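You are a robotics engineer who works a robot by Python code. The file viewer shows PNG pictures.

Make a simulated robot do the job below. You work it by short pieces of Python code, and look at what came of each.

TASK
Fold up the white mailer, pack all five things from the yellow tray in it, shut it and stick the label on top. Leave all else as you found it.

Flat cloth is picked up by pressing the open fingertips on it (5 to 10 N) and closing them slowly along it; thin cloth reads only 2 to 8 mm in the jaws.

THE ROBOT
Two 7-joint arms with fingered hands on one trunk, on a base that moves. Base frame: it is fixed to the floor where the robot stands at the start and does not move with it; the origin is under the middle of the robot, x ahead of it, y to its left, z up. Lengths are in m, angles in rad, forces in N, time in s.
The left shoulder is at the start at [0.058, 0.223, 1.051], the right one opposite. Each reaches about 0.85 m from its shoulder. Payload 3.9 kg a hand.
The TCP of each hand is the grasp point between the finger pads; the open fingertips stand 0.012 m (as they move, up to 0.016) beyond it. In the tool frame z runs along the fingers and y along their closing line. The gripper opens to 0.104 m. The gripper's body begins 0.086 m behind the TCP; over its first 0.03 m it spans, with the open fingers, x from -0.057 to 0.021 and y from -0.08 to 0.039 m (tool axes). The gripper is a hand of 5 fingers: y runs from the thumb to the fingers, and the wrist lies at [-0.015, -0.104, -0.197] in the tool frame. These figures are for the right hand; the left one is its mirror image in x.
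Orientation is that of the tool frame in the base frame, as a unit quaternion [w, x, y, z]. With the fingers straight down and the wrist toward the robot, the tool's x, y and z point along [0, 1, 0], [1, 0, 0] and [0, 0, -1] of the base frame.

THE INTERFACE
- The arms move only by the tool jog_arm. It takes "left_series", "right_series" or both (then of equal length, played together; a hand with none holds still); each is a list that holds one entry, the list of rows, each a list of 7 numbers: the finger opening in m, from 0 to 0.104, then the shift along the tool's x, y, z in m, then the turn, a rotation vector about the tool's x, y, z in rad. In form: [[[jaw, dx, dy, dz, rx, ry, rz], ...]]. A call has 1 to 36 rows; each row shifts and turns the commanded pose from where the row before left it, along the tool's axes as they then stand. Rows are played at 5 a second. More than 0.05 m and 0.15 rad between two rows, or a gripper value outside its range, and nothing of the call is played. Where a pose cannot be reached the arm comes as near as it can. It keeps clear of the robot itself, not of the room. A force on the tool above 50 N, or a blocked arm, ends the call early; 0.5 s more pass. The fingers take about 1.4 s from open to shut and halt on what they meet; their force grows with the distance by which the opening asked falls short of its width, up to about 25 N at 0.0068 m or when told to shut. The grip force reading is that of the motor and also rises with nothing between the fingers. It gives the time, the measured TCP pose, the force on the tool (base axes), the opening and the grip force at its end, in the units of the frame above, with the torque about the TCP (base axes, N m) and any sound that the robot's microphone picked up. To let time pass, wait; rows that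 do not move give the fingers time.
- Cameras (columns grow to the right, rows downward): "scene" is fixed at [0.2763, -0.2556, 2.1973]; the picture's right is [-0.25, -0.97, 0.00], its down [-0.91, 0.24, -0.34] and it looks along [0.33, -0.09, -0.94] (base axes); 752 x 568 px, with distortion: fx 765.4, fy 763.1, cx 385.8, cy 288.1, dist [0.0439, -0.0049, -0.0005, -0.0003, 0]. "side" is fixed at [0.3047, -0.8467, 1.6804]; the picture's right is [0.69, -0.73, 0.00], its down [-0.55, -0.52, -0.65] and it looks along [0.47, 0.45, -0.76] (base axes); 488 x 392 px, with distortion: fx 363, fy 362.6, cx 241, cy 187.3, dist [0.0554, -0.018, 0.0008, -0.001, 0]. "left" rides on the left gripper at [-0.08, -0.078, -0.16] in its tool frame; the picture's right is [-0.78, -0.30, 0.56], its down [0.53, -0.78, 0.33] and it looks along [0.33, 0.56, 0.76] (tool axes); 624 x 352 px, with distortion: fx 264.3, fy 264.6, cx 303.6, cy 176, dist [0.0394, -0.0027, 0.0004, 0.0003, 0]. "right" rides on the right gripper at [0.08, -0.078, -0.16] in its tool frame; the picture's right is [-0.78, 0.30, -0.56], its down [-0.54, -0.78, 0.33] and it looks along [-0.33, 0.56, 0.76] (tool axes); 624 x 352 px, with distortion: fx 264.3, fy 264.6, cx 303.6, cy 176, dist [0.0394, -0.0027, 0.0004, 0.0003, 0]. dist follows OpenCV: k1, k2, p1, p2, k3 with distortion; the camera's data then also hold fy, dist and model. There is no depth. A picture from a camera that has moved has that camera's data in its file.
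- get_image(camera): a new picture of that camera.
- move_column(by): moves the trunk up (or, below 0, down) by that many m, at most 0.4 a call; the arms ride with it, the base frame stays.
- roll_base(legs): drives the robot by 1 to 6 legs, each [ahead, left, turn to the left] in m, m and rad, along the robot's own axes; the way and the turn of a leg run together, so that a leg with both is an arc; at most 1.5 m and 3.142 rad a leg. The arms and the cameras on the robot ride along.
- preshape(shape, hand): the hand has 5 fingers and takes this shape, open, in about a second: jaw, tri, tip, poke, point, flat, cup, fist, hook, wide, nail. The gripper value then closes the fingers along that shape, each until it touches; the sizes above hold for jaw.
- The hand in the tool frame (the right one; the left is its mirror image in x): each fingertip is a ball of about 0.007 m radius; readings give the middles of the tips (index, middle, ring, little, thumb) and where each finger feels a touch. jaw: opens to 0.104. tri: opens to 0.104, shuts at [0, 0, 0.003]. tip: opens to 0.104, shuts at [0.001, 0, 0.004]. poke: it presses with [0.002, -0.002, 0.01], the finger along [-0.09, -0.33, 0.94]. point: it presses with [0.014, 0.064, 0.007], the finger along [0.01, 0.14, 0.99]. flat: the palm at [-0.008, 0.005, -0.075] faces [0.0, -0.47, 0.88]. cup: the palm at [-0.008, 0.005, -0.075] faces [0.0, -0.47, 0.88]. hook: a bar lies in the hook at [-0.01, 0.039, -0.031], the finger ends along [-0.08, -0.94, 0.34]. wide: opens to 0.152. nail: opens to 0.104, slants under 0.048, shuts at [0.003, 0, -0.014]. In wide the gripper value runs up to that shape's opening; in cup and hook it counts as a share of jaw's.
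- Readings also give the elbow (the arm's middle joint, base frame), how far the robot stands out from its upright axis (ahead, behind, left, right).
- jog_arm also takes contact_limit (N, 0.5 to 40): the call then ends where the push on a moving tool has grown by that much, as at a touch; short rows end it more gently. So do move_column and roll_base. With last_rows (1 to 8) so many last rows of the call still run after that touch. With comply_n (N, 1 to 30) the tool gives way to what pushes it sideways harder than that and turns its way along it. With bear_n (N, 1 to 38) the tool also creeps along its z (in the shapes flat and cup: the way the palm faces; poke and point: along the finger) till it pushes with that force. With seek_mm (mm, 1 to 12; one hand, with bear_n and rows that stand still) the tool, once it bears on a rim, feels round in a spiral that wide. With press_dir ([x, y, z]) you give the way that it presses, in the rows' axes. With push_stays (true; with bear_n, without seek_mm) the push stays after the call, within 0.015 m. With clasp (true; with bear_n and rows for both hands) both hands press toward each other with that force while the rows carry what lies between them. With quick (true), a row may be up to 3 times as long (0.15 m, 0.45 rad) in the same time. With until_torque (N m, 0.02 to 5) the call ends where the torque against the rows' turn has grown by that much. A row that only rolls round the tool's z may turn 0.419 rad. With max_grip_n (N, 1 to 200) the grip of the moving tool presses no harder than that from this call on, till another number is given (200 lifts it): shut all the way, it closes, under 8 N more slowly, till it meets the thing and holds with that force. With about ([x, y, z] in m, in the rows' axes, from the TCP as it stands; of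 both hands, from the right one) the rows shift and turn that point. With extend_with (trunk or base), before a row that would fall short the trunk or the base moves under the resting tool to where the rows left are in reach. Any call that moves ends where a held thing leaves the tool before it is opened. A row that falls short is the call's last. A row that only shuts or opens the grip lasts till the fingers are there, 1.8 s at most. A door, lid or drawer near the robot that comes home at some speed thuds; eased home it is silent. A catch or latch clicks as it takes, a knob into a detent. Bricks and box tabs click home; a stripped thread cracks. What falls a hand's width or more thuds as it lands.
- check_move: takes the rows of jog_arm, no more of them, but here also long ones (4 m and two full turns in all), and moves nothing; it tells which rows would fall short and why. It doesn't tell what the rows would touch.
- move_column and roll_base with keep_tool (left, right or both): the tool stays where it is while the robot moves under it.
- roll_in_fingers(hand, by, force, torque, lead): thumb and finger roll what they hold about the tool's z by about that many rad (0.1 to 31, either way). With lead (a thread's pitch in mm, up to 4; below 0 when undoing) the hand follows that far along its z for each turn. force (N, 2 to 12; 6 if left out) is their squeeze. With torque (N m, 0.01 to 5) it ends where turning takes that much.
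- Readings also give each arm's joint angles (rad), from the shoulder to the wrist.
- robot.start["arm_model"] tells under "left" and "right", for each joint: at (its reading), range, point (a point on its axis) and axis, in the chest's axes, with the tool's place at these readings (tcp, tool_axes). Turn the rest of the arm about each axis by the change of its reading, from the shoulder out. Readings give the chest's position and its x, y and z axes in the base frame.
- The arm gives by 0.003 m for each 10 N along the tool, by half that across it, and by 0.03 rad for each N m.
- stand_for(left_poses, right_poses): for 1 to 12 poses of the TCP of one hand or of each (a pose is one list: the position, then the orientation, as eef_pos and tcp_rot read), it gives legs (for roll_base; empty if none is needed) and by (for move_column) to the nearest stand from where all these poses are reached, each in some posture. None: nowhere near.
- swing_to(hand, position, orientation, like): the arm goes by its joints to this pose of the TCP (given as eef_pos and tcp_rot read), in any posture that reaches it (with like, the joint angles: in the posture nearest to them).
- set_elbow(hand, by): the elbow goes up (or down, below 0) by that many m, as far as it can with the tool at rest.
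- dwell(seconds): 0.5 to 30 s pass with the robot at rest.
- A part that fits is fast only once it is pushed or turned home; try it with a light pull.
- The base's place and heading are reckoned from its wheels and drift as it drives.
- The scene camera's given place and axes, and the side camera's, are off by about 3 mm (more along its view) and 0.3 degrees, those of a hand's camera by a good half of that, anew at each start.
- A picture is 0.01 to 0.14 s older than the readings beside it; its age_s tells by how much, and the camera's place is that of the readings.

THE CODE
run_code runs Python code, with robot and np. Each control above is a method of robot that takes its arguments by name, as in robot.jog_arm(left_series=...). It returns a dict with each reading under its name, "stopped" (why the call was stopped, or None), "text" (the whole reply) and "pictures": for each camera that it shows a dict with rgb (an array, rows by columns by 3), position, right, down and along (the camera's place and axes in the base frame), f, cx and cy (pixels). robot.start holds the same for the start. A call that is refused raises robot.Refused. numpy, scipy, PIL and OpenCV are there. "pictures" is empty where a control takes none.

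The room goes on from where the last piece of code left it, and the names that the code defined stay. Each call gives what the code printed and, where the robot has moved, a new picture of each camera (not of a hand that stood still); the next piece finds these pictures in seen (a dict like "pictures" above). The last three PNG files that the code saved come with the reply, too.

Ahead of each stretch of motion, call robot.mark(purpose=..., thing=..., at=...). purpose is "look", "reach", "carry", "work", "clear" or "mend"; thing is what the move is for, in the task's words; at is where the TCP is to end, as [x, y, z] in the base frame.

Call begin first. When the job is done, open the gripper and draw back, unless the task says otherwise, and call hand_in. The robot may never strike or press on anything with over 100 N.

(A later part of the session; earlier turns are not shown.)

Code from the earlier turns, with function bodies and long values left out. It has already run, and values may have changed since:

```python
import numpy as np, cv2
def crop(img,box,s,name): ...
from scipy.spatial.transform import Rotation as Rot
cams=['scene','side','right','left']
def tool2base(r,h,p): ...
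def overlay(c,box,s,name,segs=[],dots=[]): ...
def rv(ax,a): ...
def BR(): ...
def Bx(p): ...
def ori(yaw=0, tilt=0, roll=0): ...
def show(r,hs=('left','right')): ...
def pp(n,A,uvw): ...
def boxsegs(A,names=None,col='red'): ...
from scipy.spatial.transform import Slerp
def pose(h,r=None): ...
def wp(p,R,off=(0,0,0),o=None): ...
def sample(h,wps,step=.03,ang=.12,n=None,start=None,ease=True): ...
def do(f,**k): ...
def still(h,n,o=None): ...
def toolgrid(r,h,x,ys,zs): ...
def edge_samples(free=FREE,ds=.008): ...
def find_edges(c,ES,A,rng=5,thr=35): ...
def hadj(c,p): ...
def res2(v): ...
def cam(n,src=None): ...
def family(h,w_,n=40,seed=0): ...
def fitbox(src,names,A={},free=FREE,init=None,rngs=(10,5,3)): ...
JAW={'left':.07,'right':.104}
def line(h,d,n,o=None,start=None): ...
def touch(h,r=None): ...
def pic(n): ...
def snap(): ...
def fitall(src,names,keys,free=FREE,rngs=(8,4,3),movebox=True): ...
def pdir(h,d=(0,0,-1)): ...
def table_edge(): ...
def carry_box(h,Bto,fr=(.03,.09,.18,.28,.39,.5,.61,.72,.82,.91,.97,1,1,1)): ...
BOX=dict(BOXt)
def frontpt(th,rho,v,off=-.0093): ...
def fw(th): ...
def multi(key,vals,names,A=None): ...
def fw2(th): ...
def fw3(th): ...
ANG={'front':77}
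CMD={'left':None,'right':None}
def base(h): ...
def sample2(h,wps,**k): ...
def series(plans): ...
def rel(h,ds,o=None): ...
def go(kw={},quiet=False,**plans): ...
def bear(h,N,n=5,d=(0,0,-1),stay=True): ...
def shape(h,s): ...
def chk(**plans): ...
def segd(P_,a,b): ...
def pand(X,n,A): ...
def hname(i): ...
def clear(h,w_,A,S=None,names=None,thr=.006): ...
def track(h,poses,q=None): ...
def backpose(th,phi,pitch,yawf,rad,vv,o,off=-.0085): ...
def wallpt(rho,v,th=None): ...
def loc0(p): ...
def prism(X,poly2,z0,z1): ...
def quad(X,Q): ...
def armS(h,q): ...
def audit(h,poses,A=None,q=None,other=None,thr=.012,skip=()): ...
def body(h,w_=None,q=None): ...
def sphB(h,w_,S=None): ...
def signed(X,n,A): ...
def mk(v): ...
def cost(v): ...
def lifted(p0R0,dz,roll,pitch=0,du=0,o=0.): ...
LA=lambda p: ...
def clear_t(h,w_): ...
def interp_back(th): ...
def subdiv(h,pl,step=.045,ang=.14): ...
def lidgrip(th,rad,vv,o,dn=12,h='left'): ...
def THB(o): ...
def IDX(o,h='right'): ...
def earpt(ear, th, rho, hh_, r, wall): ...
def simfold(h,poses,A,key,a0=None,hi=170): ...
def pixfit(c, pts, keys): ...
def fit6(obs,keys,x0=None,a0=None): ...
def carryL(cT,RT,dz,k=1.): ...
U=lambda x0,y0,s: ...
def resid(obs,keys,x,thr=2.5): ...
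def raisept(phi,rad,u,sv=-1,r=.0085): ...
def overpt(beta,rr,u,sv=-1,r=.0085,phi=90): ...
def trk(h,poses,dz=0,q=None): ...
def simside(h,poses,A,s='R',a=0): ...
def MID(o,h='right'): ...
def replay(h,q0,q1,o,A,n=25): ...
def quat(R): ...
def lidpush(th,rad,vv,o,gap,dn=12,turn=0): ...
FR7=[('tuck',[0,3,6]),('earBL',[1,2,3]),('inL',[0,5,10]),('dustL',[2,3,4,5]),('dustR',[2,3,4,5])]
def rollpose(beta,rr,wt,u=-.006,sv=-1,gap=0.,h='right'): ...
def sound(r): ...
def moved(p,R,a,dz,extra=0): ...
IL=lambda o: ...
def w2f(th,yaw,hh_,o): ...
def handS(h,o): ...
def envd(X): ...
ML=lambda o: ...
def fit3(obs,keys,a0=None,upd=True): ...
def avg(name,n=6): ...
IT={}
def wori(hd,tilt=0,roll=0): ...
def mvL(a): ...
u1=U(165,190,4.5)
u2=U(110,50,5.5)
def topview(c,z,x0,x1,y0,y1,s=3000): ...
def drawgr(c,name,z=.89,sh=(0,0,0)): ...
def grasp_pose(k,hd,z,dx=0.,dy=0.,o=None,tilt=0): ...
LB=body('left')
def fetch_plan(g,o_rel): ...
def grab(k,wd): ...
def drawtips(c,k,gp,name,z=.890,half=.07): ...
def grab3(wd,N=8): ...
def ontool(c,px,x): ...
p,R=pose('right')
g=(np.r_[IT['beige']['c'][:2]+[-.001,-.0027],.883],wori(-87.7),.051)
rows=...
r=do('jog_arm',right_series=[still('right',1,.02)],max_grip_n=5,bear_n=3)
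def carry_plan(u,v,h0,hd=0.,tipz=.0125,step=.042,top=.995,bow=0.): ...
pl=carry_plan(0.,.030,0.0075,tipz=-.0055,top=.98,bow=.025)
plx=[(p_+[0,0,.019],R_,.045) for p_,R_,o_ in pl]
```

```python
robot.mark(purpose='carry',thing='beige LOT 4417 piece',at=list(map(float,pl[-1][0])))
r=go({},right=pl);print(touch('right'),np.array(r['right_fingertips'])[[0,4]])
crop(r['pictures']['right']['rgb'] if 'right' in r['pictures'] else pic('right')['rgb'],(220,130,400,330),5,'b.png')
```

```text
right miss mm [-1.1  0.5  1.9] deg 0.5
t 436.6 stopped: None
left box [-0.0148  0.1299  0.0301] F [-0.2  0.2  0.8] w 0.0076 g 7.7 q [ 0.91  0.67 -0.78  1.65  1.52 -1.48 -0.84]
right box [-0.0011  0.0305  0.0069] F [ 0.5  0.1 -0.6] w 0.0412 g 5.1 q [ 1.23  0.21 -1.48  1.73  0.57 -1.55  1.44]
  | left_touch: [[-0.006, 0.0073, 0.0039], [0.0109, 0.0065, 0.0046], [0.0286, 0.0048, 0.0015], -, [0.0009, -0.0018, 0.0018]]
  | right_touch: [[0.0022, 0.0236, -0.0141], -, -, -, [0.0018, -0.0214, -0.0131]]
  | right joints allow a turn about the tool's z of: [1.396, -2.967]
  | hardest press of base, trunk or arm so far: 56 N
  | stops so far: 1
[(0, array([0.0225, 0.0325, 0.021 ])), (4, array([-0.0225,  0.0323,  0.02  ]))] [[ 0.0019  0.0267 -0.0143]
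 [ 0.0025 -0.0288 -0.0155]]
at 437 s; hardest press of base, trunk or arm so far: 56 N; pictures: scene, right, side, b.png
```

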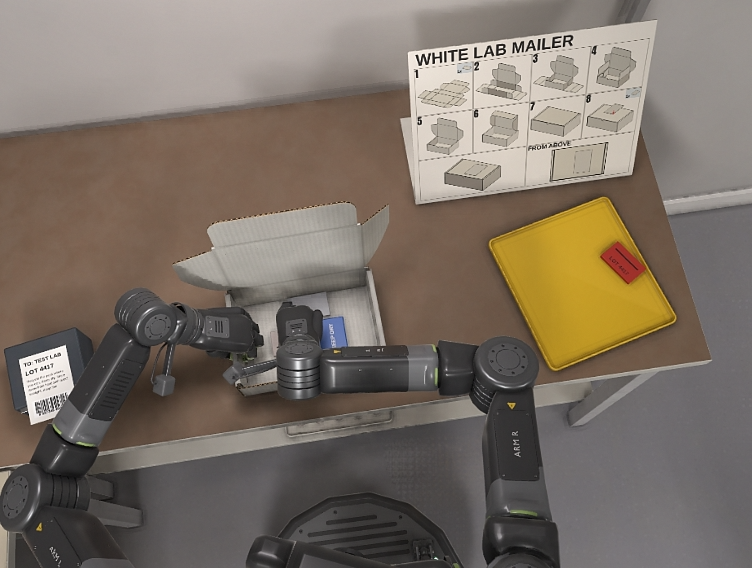

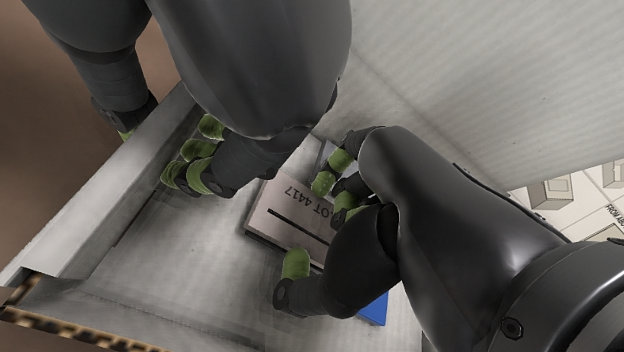

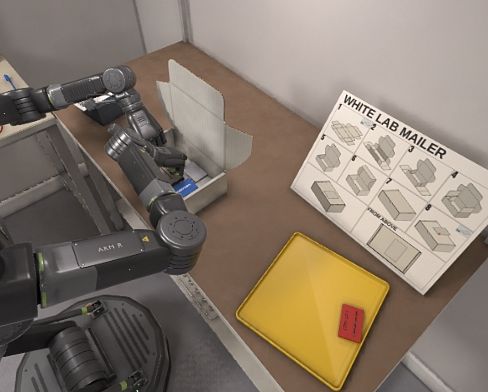

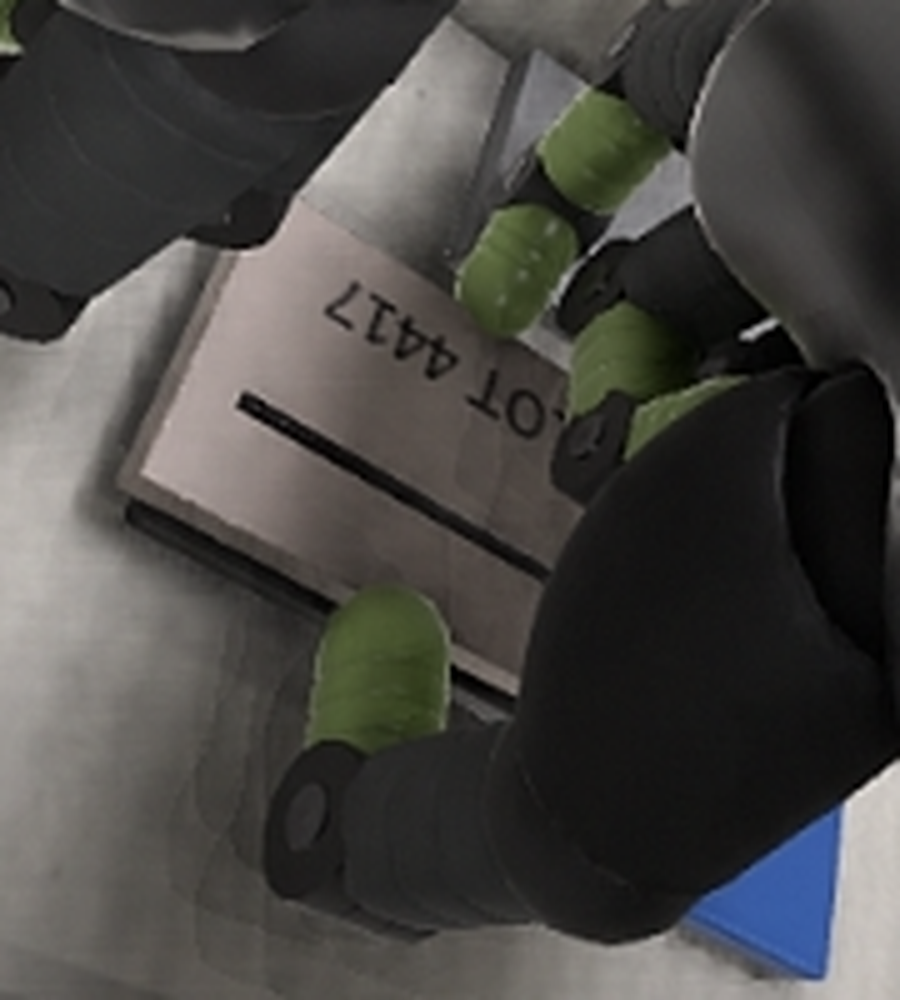

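```python
p,R=pose('right');CMD['right']=None
g=grasp_pose('red',-64.3,.905,dx=.002,o=.052)
top=.985;p0=p-[0,0,.0028];Rm=Slerp([0,1],Rot.from_matrix([R,g[1]]))
a=np.r_[p[:2],top];b=np.r_[g[0][:2],top];d=(b-a)/np.linalg.norm(b-a);n=BR()@[-1,0,0]
ws=[(p+[0,0,.035],R,.051),(a+d*.015+n*.005-[0,0,.025],R,.051),(a+d*.07+n*.015,Rm(.08).as_matrix(),.051),(a+d*.22+n*.015,Rm(.42).as_matrix(),.052),(b-d*.10-[0,0,.02],Rm(.9).as_matrix(),.052),(b-d*.015-[0,0,.055],g[1],.052),g]
pl=[(p0,R,.02),(p0,R,.051),(p0+[0,0,.006],R,.051)]+sample('right',ws,step=.045,ang=.135,start=(p0+[0,0,.006],R,.051))+[g]
print(len(pl));audit('right',[(p_+[0,0,.012],R_,.045) for p_,R_,o_ in pl],ANG,other=LB,thr=.02,skip=('tray','table','base'))
if chk(right=pl):
    robot.mark(purpose='reach',thing='red LOT 4417 piece',at=list(map(float,g[0])))
    r=go({},right=pl);CMD['right']=None
    SC={n:avg(n,4) for n in('right',)};cr=cam('right',SC);drawtips(cr,'red',g,'a.png',z=.8905)
```

```text
23
right ik err 0.000 margin 0.34 elbow z 0.19..0.30 {}
every row is in reach
right miss mm [1.3 0.9 2.9] deg 0.4
t 442.9 stopped: None
left box [-0.0141  0.127   0.0313] F [-0.5 -0.2  0.4] w 0.0073 g 7.5 q [ 0.91  0.67 -0.78  1.65  1.52 -1.48 -0.84]
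right box [ 0.0561 -0.5792  0.028 ] F [-0.6 -0.6  0. ] w 0.0512 g 0.0 q [ 1.21  1.07 -1.22  1.24  0.78 -1.26  1.24]
  | left_touch: [[-0.0059, 0.0081, 0.0032], [0.0108, 0.006, 0.0044], [0.0279, 0.0048, 0.0006], -, [-0.0001, -0.0022, 0.0021]]
  | right joints allow a turn about the tool's z of: [1.047, -1.571]
  | hardest press of base, trunk or arm so far: 56 N
  | stops so far: 1
at 443 s; hardest press of base, trunk or arm so far: 56 N; pictures: scene, right, side, a.png
```

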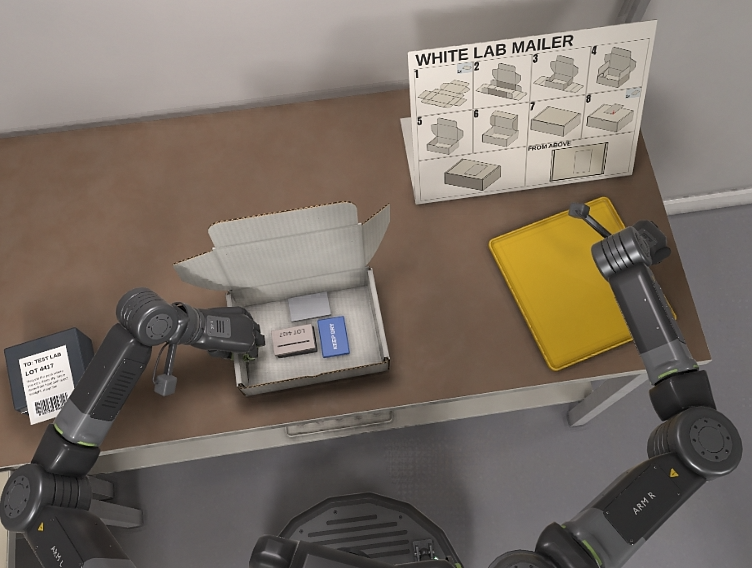

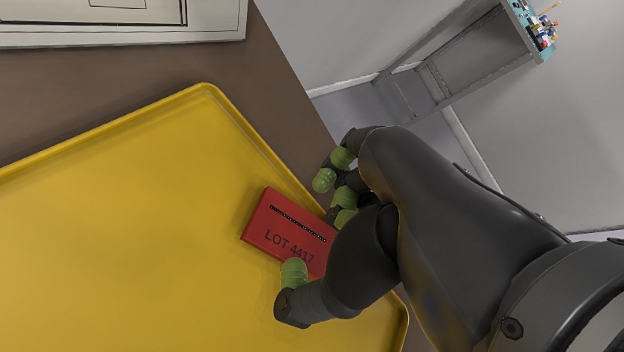

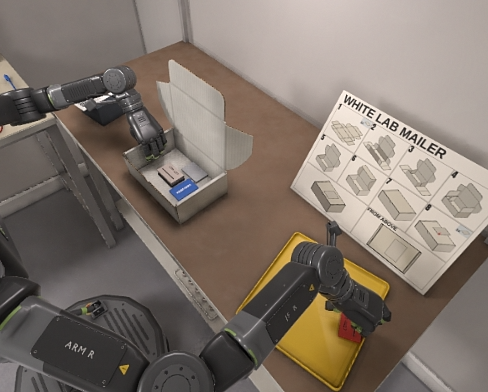

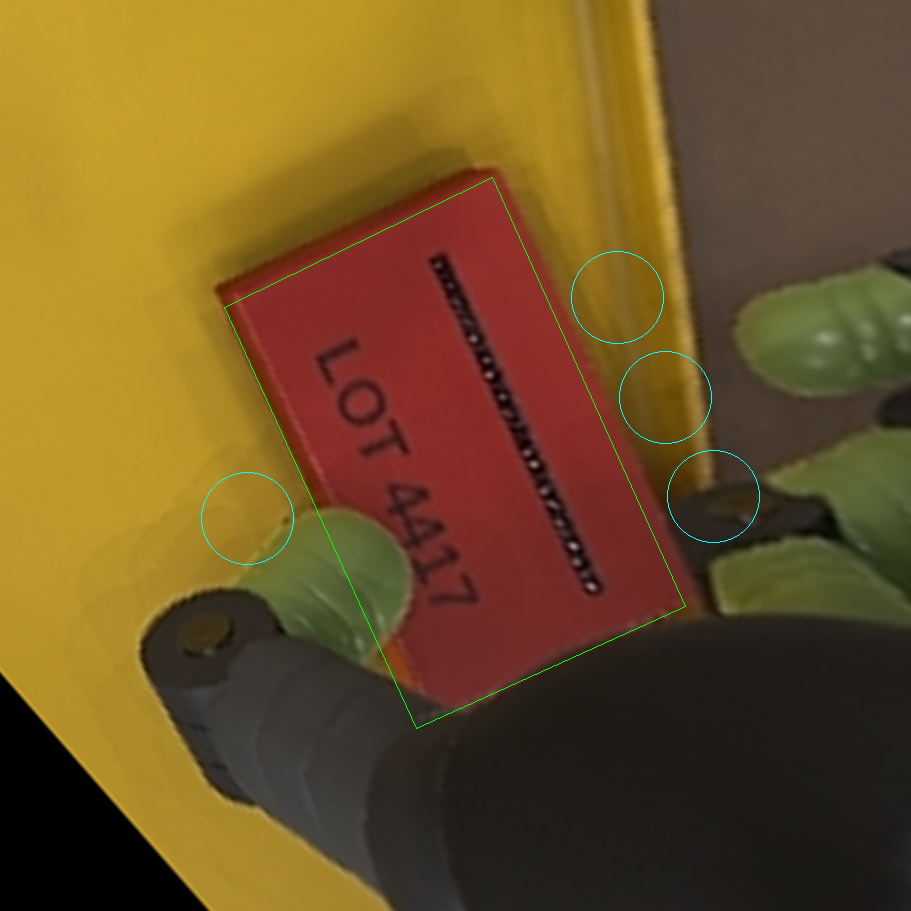

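```python
c_=IT['red']['c']+[.0008,-.0017,0];Rr_=wori(-64.3)
def rp(dx,dy,z,hd=-64.3):
    q=c_+Rr_@[dx-.001,dy,0];q[2]=z;return (q,wori(hd),.052)
p,R=pose('right')
pl=[rp(.012,-.001,.903),rp(.022,-.002,.895),rp(.026,-.002,.888),rp(.026,-.002,.8835),rp(.026,-.002,.8828),rp(.026,-.006,.882),rp(.0255,-.012,.8812,-62),rp(.025,-.018,.881,-59),rp(.024,-.023,.881,-56),rp(.024,-.023,.881,-56)]
robot.mark(purpose='work',thing='red LOT 4417 piece',at=list(map(float,pl[-1][0])))
r=go({},right=pl);CMD['right']=None
SC={n:avg(n,4) for n in('right',)};cr=cam('right',SC);drawtips(cr,'red',(*pose('right'),.052),'a.png',z=.8905)
```

```text
right miss mm [ 2.3 -1.7 -0.7] deg 0.6
t 445.3 stopped: None
left box [-0.0142  0.127   0.0314] F [ 0.3  0.  -0.4] w 0.0073 g 7.5 q [ 0.91  0.66 -0.78  1.65  1.52 -1.48 -0.84]
right box [ 0.0616 -0.5545  0.0004] F [ 1.2 -0.7  2.1] w 0.0512 g 0.0 q [ 1.15  1.07 -1.23  1.29  0.78 -1.17  1.2 ]
  | left_touch: [[-0.0059, 0.0081, 0.0037], [0.0108, 0.0074, 0.0042], [0.0272, 0.0049, 0.001], -, [0.0001, -0.0026, 0.0022]]
  | right_touch: [[0.0026, 0.0316, -0.0036], -, -, -, -]
  | right joints allow a turn about the tool's z of: [1.222, -1.571]
  | hardest press of base, trunk or arm so far: 56 N
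  | stops so far: 1
at 445 s; hardest press of base, trunk or arm so far: 56 N; pictures: scene, right, side, a.png
```

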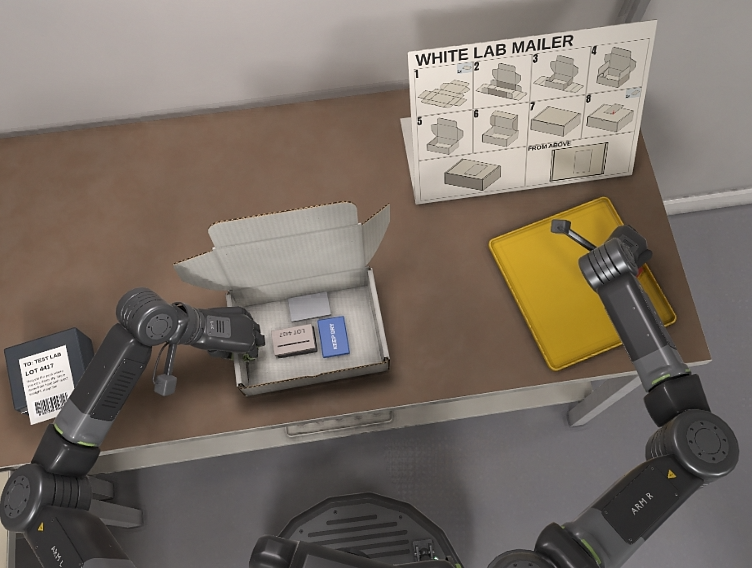

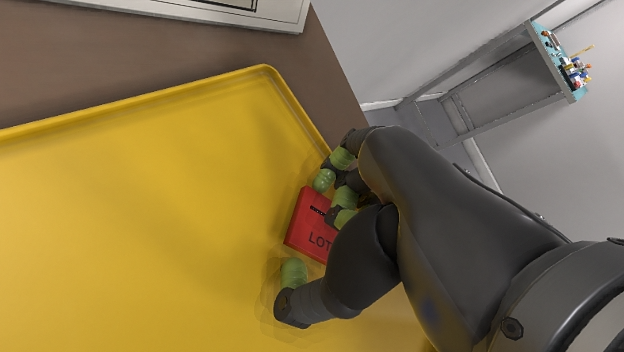

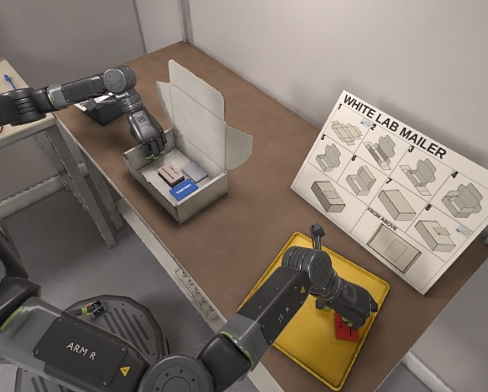

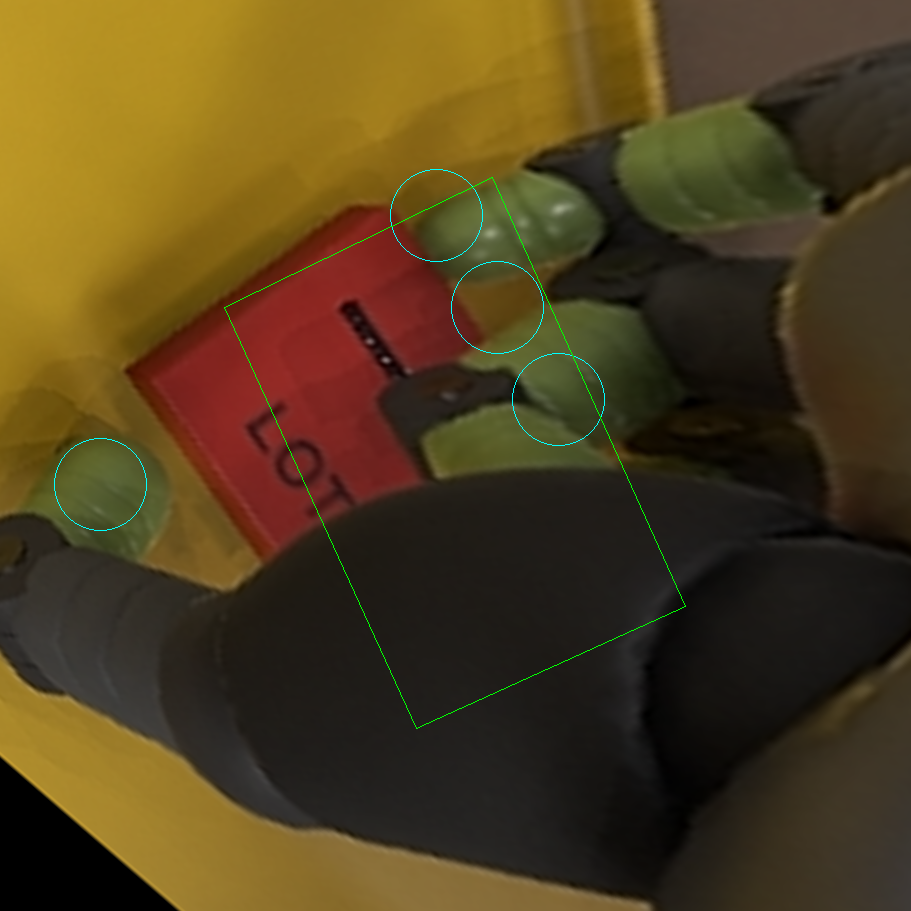

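```python
cx,cy=IT['red']['c'][:2];c_=np.array([cx+.07-485/6500,cy+.07-405/6500,0]);Rr_=wori(-53)
p,R=pose('right');print(Rr_.T@(p-c_))
pl=[rp(.02,.0005,.8825,-54),rp(.01,.0005,.883,-53),rp(.002,.0005,.8825,-53),rp(0,.0005,.8815,-53)]
robot.mark(purpose='reach',thing='red LOT 4417 piece',at=list(map(float,pl[-1][0])))
r=go({},quiet=True,right=pl);CMD['right']=None
r=do('jog_arm',right_series=[still('right',4,.048)],bear_n=3);JAW['right']=.048
print('down',np.round(pose('right')[0],4),r['right_contact_force'],r.get('right_touch'),r['stopped'],r['right_gripper_width']);print(np.array(r['right_fingertips'])[[0,4]])
r=do('jog_arm',right_series=[still('right',1,.02)],max_grip_n=5,bear_n=3);JAW['right']=.02
print('grip',np.round(pose('right')[0],4),r['right_contact_force'],r['right_gripper_width'],r['right_gripper_force'],r.get('right_touch'),r['stopped']);print(np.array(r['right_fingertips'])[[0,4]]);print(tool2base(r,'right',np.array(r['right_fingertips']))[[0,4]])
crop(pic('right')['rgb'],(220,130,400,330),5,'b.png')
```

```text
[ 0.0263 -0.0045 -0.8803]
right miss mm [0.3 1.4 1.3] deg 0.7
down [ 0.6718 -0.8113  0.8789] [-0.2, 0.7, 0.3] [[0.0018, 0.0224, -0.0138], None, None, None, [0.0011, -0.0226, -0.0146]] None 0.0423
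[[ 0.0025  0.0279 -0.0143]
 [ 0.0013 -0.0293 -0.0151]]
grip [ 0.6725 -0.813   0.8775] [-0.5, 1.3, 2.3] 0.0419 4.6 [[0.0009, 0.023, -0.014], None, None, None, [0.0012, -0.0221, -0.0127]] None
[[ 0.0008  0.0277 -0.0141]
 [ 0.0006 -0.0278 -0.0148]]
[[ 0.6899 -0.8345  0.8916]
 [ 0.6559 -0.7907  0.8923]]
at 449 s; hardest press of base, trunk or arm so far: 56 N; pictures: scene, right, side, b.png
```

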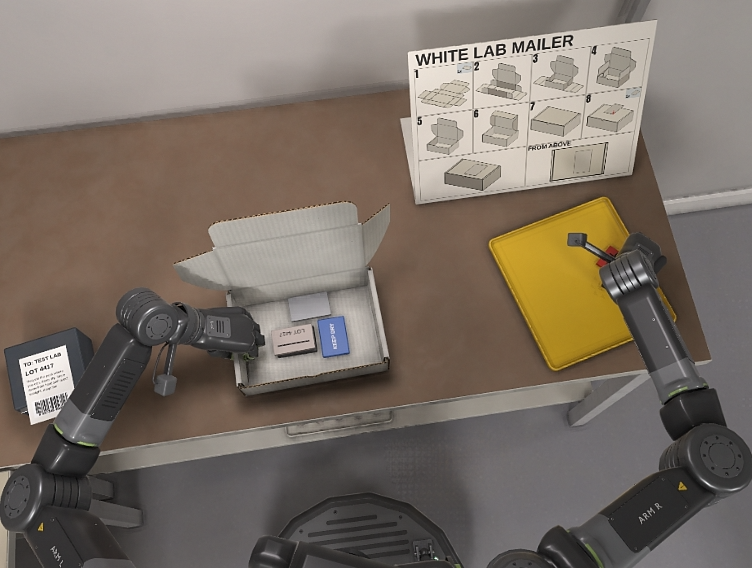

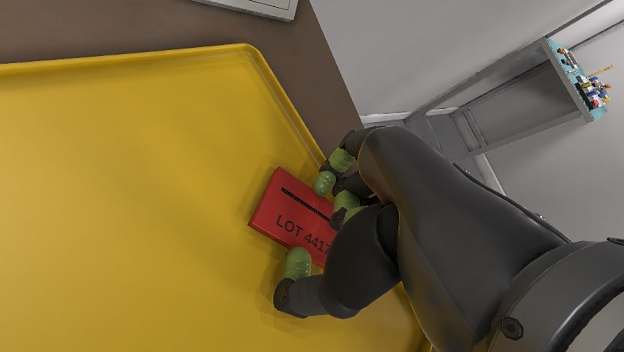

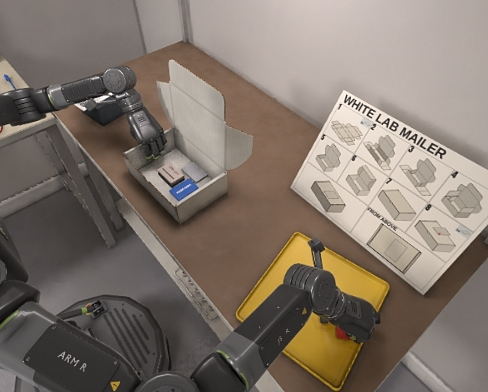

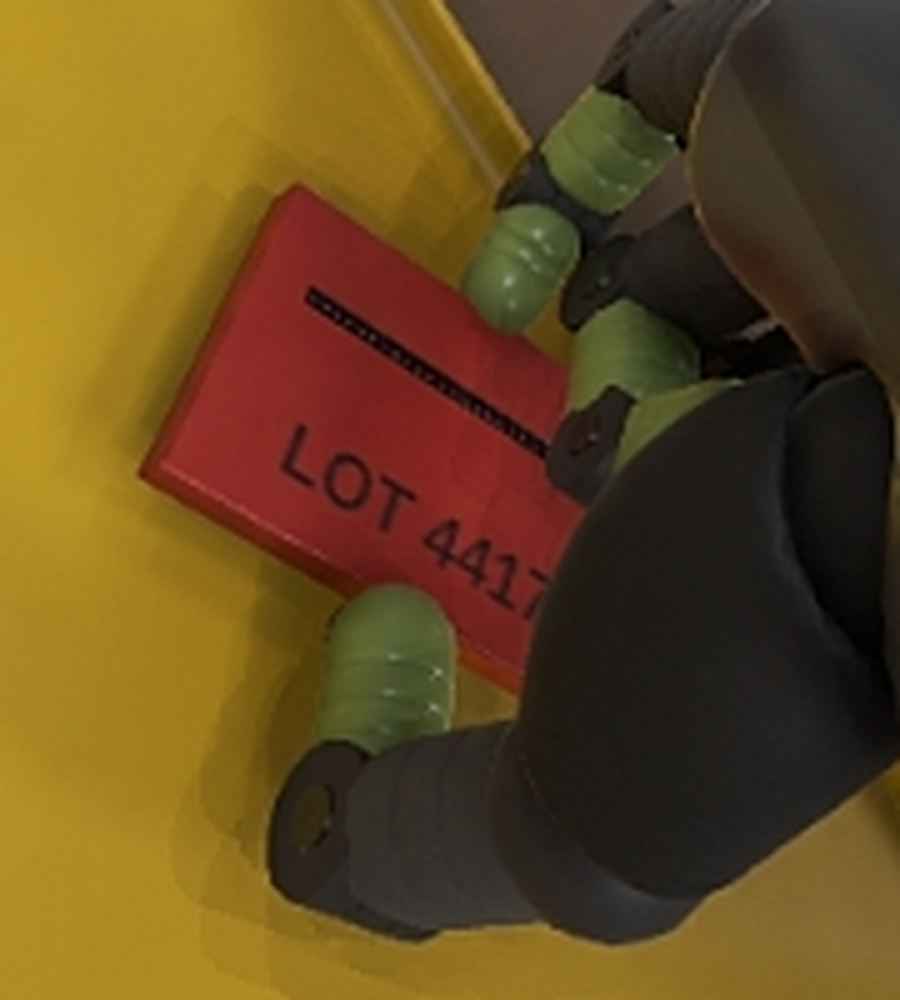

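```python
pl=carry_plan(0.,.029,0.0143,tipz=-.0062,top=.98,bow=.015);pl.append(pl[-1]);print(len(pl))
audit('right',[(p_+[0,0,.019],R_,.045) for p_,R_,o_ in pl],ANG,other=LB,thr=.02,skip=('tray','table','base'))
if chk(right=pl):
    robot.mark(purpose='carry',thing='red LOT 4417 piece',at=list(map(float,pl[-1][0])))
    r=go({},right=pl);print(touch('right'),np.array(r['right_fingertips'])[[0,4]])
    crop(pic('right')['rgb'],(220,130,400,330),5,'b.png')
```

```text
23
right ik err 0.000 margin 0.33 elbow z 0.22..0.29 {}
every row is in reach
right miss mm [-0.9  0.9  3. ] deg 0.1
t 454.2 stopped: None
left box [-0.0134  0.1288  0.0308] F [0.6 0.2 0.3] w 0.009 g 8.5 q [ 0.91  0.66 -0.78  1.65  1.51 -1.48 -0.84]
right box [-0.0009  0.0299  0.0141] F [-0.3  0.7  3.5] w 0.0419 g 5.5 q [ 1.22  0.21 -1.46  1.74  0.57 -1.57  1.42]
  | left_touch: [[-0.0077, 0.0082, 0.0039], [0.0096, 0.007, 0.0045], [0.0267, 0.0052, 0.001], -, [-0.001, -0.0021, 0.0022]]
  | right_touch: [[0.0015, 0.0234, -0.0127], -, -, -, [-0.0002, -0.0212, -0.0129]]
  | right joints allow a turn about the tool's z of: [1.396, -3.142]
  | hardest press of base, trunk or arm so far: 56 N
  | stops so far: 1
[(0, array([0.0225, 0.0314, 0.0268])), (4, array([-0.0221,  0.0297,  0.027 ]))] [[ 0.0008  0.0277 -0.0141]
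 [-0.0001 -0.0273 -0.0156]]
at 454 s; hardest press of base, trunk or arm so far: 56 N; pictures: scene, right, side, b.png
```

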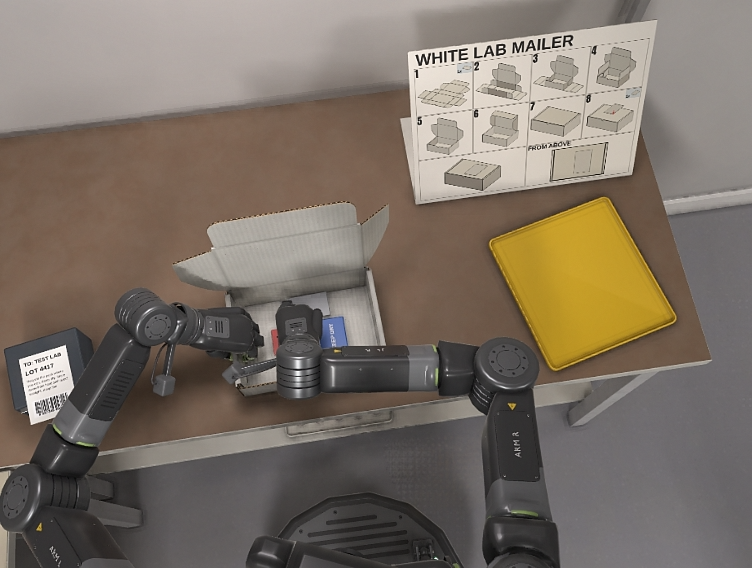

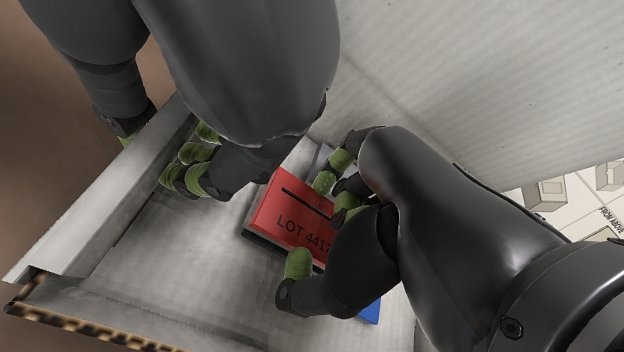

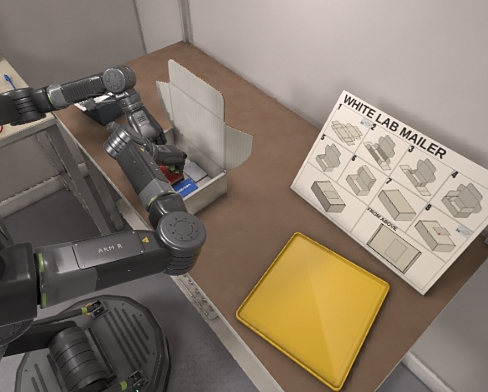

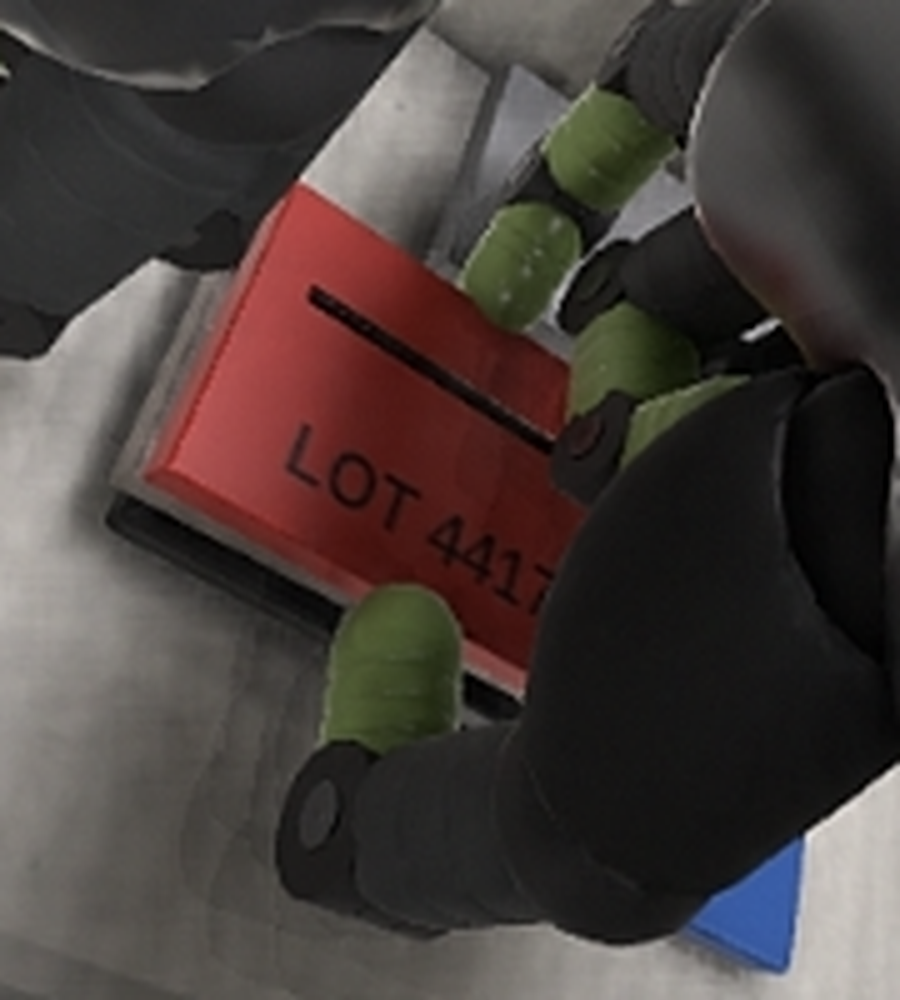

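```python
p,R=base('right');p0=pose('right')[0]
ws=[(p0+[0,0,.04],R,.053),wp([-.005,.02,.12],ori(0,3),o=.06),wp([-.008,0,.2],ori(0,16),o=.08),wp([.0,-.02,.27],ori(0,30),o=.1)]
pl=[(p0+[0,0,.0005],R,.052),(p0+[0,0,.006],R,.052)]+sample('right',ws,step=.04,start=(p0+[0,0,.006],R,.052))
audit('right',pl,ANG,other=LB,thr=.02,skip=('tray','table','base'))
if chk(right=pl):
    robot.mark(purpose='reach',thing='tuck flap of the mailer lid',at=list(map(float,pl[-1][0])))
    r=go({},quiet=True,right=pl);CMD['right']=None
    r=shape('right','jaw');show(r)
    SB={n:avg(n,4) for n in cams}
    overlay(cam('scene',SB),(165,190,405,410),4.5,'b.png',segs=boxsegs(ANG))
    overlay(cam('side',SB),(110,50,265,230),5.5,'c.png',segs=boxsegs(ANG))
    overlay(cam('right',SB),(0,0,624,352),1.8,'a.png',segs=boxsegs(ANG))
```

```text
right ik err 0.000 margin 0.28 elbow z 0.19..0.37 {}
every row is in reach
right miss mm [ 3.2 -0.4  0.5] deg 0.3
t 457.8 stopped: None
left box [-0.0135  0.1288  0.0308] F [-0.3 -0.5 -0.3] w 0.0089 g 8.2 q [ 0.91  0.67 -0.78  1.66  1.52 -1.48 -0.83]
right box [ 0.0033 -0.0204  0.27  ] F [-0.6  0.3 -0.9] w 0.1021 g 0.1 q [ 1.61  0.34 -1.27  2.12  0.52 -1.84  1.41]
  | left_touch: [[-0.006, 0.0082, 0.0037], [0.0094, 0.007, 0.0036], [0.0264, 0.005, 0.0007], -, [0.0, -0.002, 0.0021]]
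  | hardest press of base, trunk or arm so far: 56 N
  | stops so far: 1
at 458 s; hardest press of base, trunk or arm so far: 56 N; pictures: scene, right, side, b.png, c.png, a.png
```

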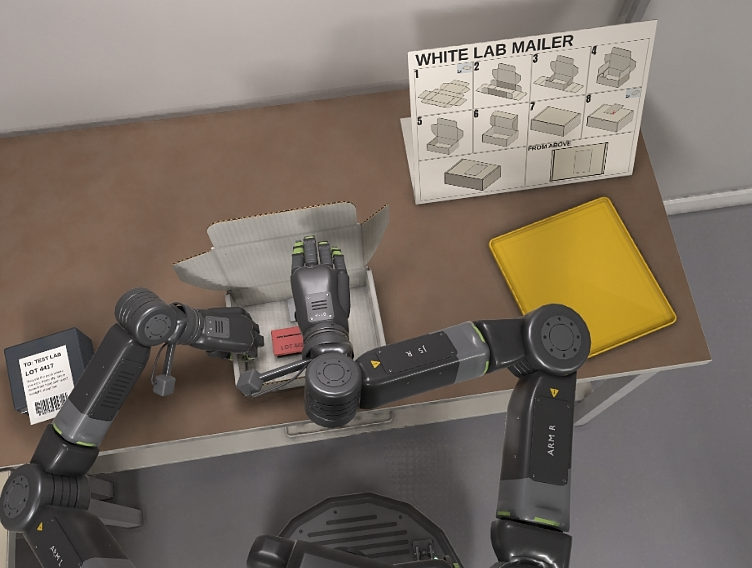

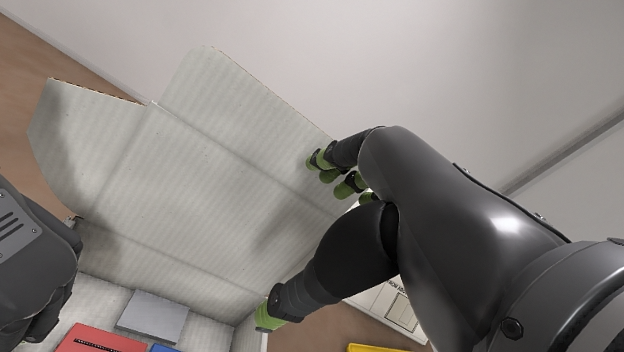

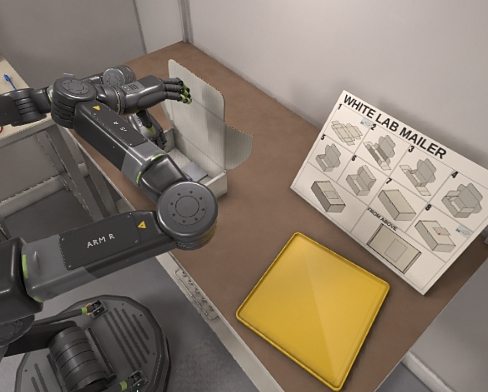

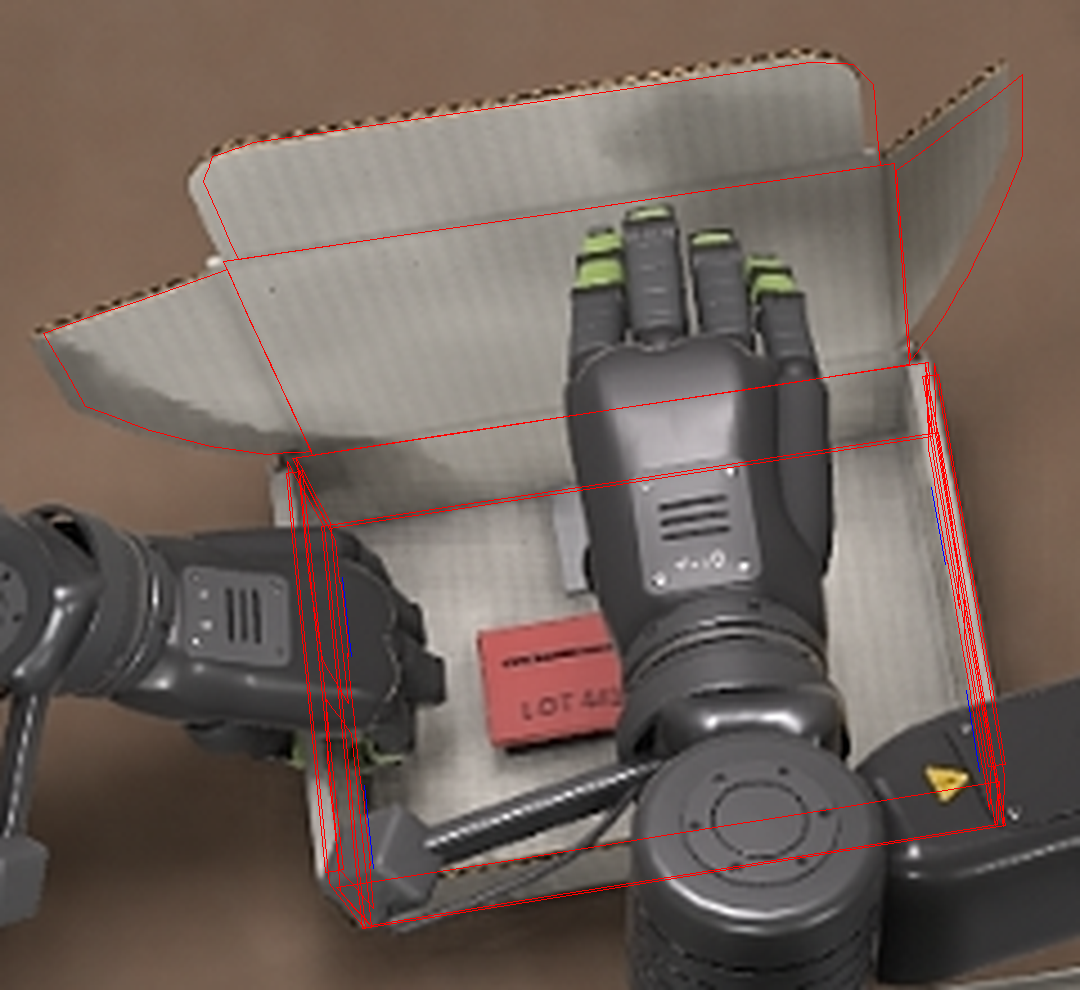

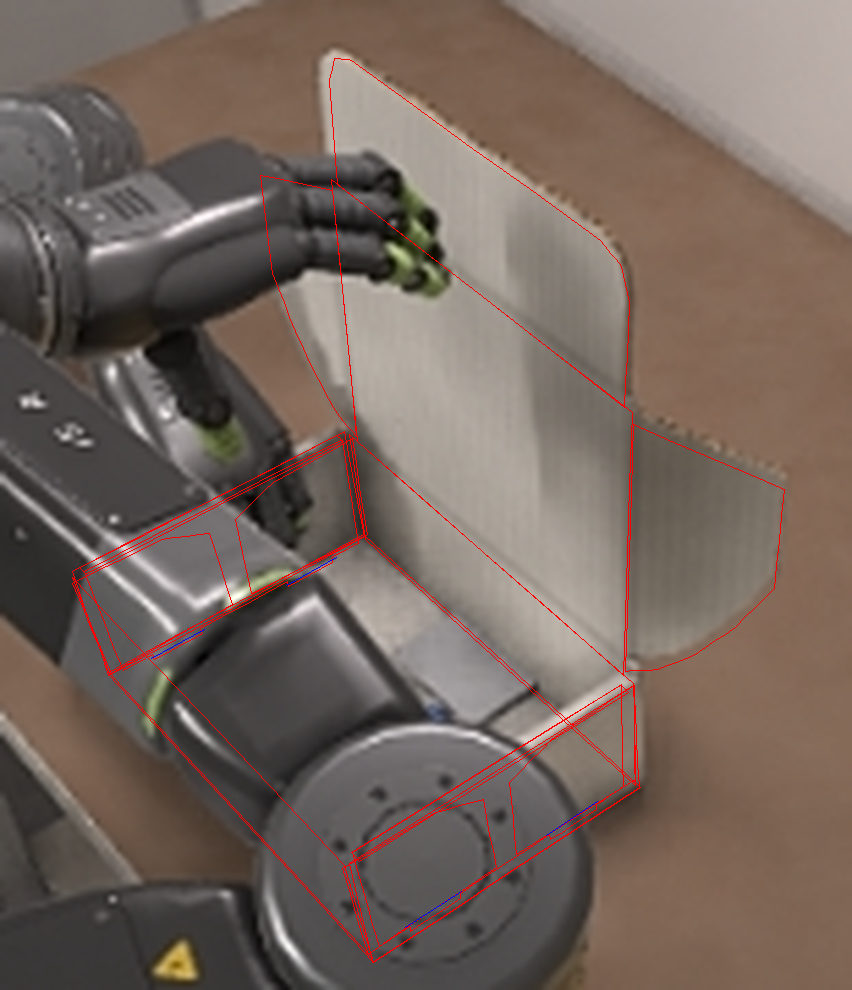

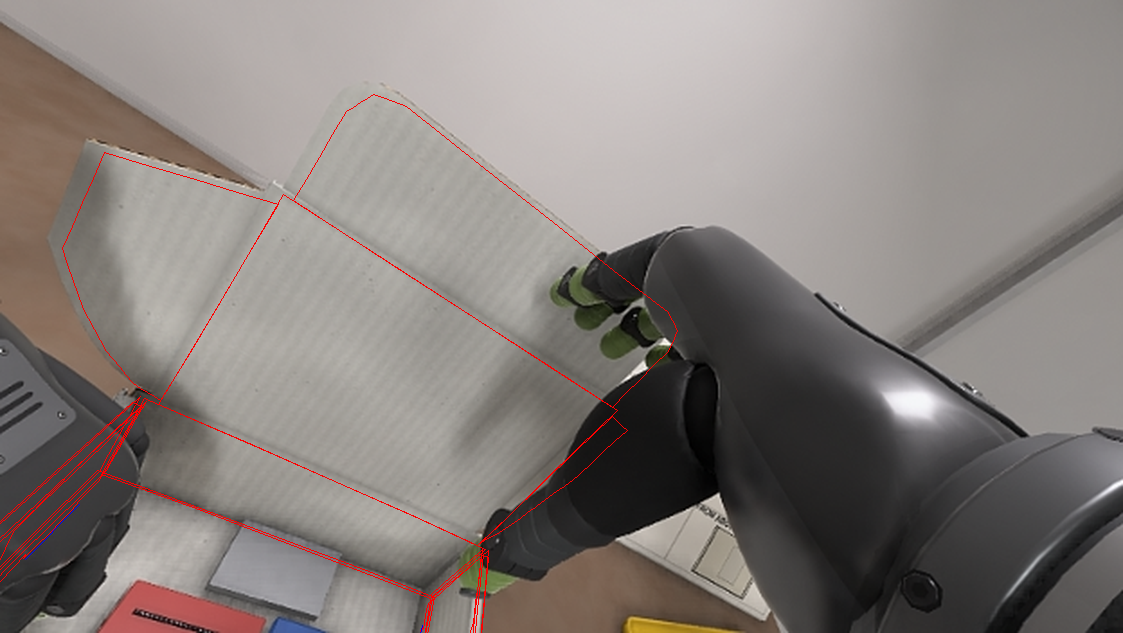

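```python
print(FR7)
sc=cam('scene',SB);sd=cam('side',SB);cr=cam('right',SB);u5=U(0,0,1.8)
ob=[(sc,'dustL',(.2883,.1835,.0015),u1(31,329)),(sc,'dustR',(.2883,-.1835,.0015),u1(1007,63)),(sc,'lid',(.319,.115,.0015),u1(210,261)),(sc,'lid',(.319,-.115,.0015),u1(876,150)),
(sc,'front',(-.1595,.1225,.0015),u1(326,890)),(sc,'back',(.16,.1225,.0015),u1(284,456)),(sc,'back',(.16,-.1225,.0015),u1(919,348)),
(sd,'dustR',(.2883,-.1835,.0015),u2(785,473)),(sd,'lid',(.319,-.115,.0015),u2(630,396)),(sd,'base',(.083,-.1285,0),u2(645,786)),
(cr,'dustL',(.2883,.1835,.003),u5(88,141)),(cr,'dustL',(.2295,.1835,.003),u5(47,240)),(cr,'lid',(.319,.115,.003),u5(274,183)),(cr,'dustL',(.313,.115,.003),u5(266,192))]
fit3(ob,['lid','dustL','dustR'])
print(BOX)
overlay(cam('right',SB),(0,0,400,352),2.8,'a.png',segs=boxsegs(ANG))
```

```text
[('tuck', [0, 3, 6]), ('earBL', [1, 2, 3]), ('inL', [0, 5, 10]), ('dustL', [2, 3, 4, 5]), ('dustR', [2, 3, 4, 5])]
shift [0.0032 0.0049 0.    ] yaw -4.3 {'lid': -2.9, 'dustL': 0.4, 'dustR': -39.0} res med 0.60 max 2.1
{'c': array([ 0.6834, -0.2297,  0.8799]), 'yaw': np.float64(-0.07577572598244002)}
at 458 s; hardest press of base, trunk or arm so far: 56 N; pictures: a.png
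```

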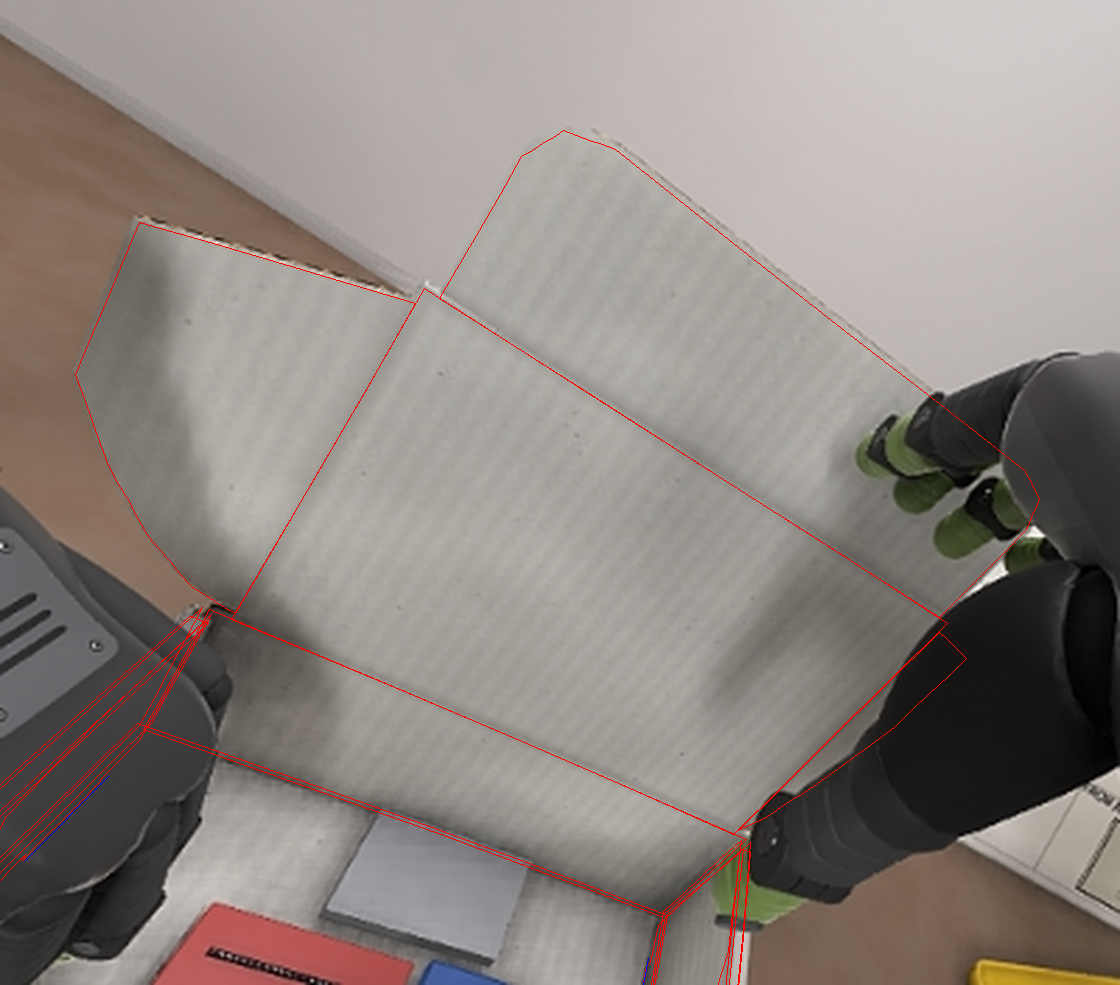

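```python
def tuckpose(psi,th,tilt,t=.045,v=-.04,skew=22,o=0.,dz=0.,back=0.):
    A=ANG|{'tuck':psi,'lid':th};q=pp('tuck',A,(.319+t,v,.0015))+[0,0,dz]
    R=ori(0,tilt)@rv([0,1,0],np.radians(skew))
    return wp(q,R,(0,0,.003+back),o),A
w_,A=tuckpose(-1,-3,0);print(BR().T@w_[1])
th0=ANG['lid'];ps0=ANG['tuck']
pin=tuckpose(ps0,th0,8,o=.04)[0]
pre=[wp([.03,-.035,.325],ori(0,34)@rv([0,1,0],np.radians(10)),o=.09),wp([.075,-.045,.338],ori(0,24)@rv([0,1,0],np.radians(18)),o=.06),tuckpose(ps0,th0,14,o=.045,back=.028)[0],pin]
plA=sample('right',pre,step=.03)
tr=audit('right',plA,ANG,other=LB,thr=.012);print(np.round(tr[-1][0],2))
seq=[(0,-3,16),(4,-3,24),(10,-3,32),(17,-4,40),(25,-5,47),(34,-6,54),(44,-7,61),(55,-8,67),(66,-9,72),(77,-10,76),(88,-11,79),(98,-12,81),(107,-12,82),(114,-12,82),(118,-12,82)]
ws=[tuckpose(a,b,c,dz=-.0007) for a,b,c in seq];plB=[w[0] for w in ws]
tr2=audit('right',plB,[w[1] for w in ws],q=tr[-1][0],other=LB,thr=.012,skip=('tuck',));print(np.round([x[0] for x in tr2[::3]],2))
for w in ws[::2]: print(np.round(Bx(w[0][0]),3),clear('right',(*w[0][:2],.003),w[1],names=['tuck'],S=handS('right',.003)[[2,3,4,5,8,9,10,11,14,15,16,17,20,21,22,23]]))
chk(right=plA+plB)
```

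```text
[[ 0.      1.      0.    ]
 [ 0.9272 -0.      0.3746]
 [ 0.3746  0.     -0.9272]]
right ik err 0.000 margin 0.24 elbow z 0.32..0.34 {}
[ 1.63  0.45 -1.16  1.57  1.09 -1.28  1.14]
right ik err 0.000 margin 0.45 elbow z 0.00..0.31 {}
[[ 1.59  0.5  -1.17  1.69  0.94 -1.22  1.21]
 [ 1.36  0.57 -1.12  1.98  0.35 -1.11  1.34]
 [ 0.99  0.53 -0.97  2.06 -0.25 -0.91  1.33]
 [ 0.64  0.41 -0.78  2.   -0.77 -0.57  1.39]
 [ 0.43  0.22 -0.56  1.91 -1.14 -0.26  1.5 ]]
[ 0.102 -0.041  0.284] ['tuck:thumb4 5']
[ 0.093 -0.041  0.283] ['tuck:thumb4 3']
[ 0.088 -0.041  0.28 ] ['tuck:thumb4 2']
[ 0.082 -0.041  0.273] ['tuck:thumb4 3']
[ 0.076 -0.041  0.26 ] []
[ 0.075 -0.041  0.245] []
[ 0.076 -0.041  0.23 ] []
[ 0.077 -0.041  0.222] ['tuck:thumb0 4']
every row is in reach
at 458 s; hardest press of base, trunk or arm so far: 56 N; pictures: scene, side
```

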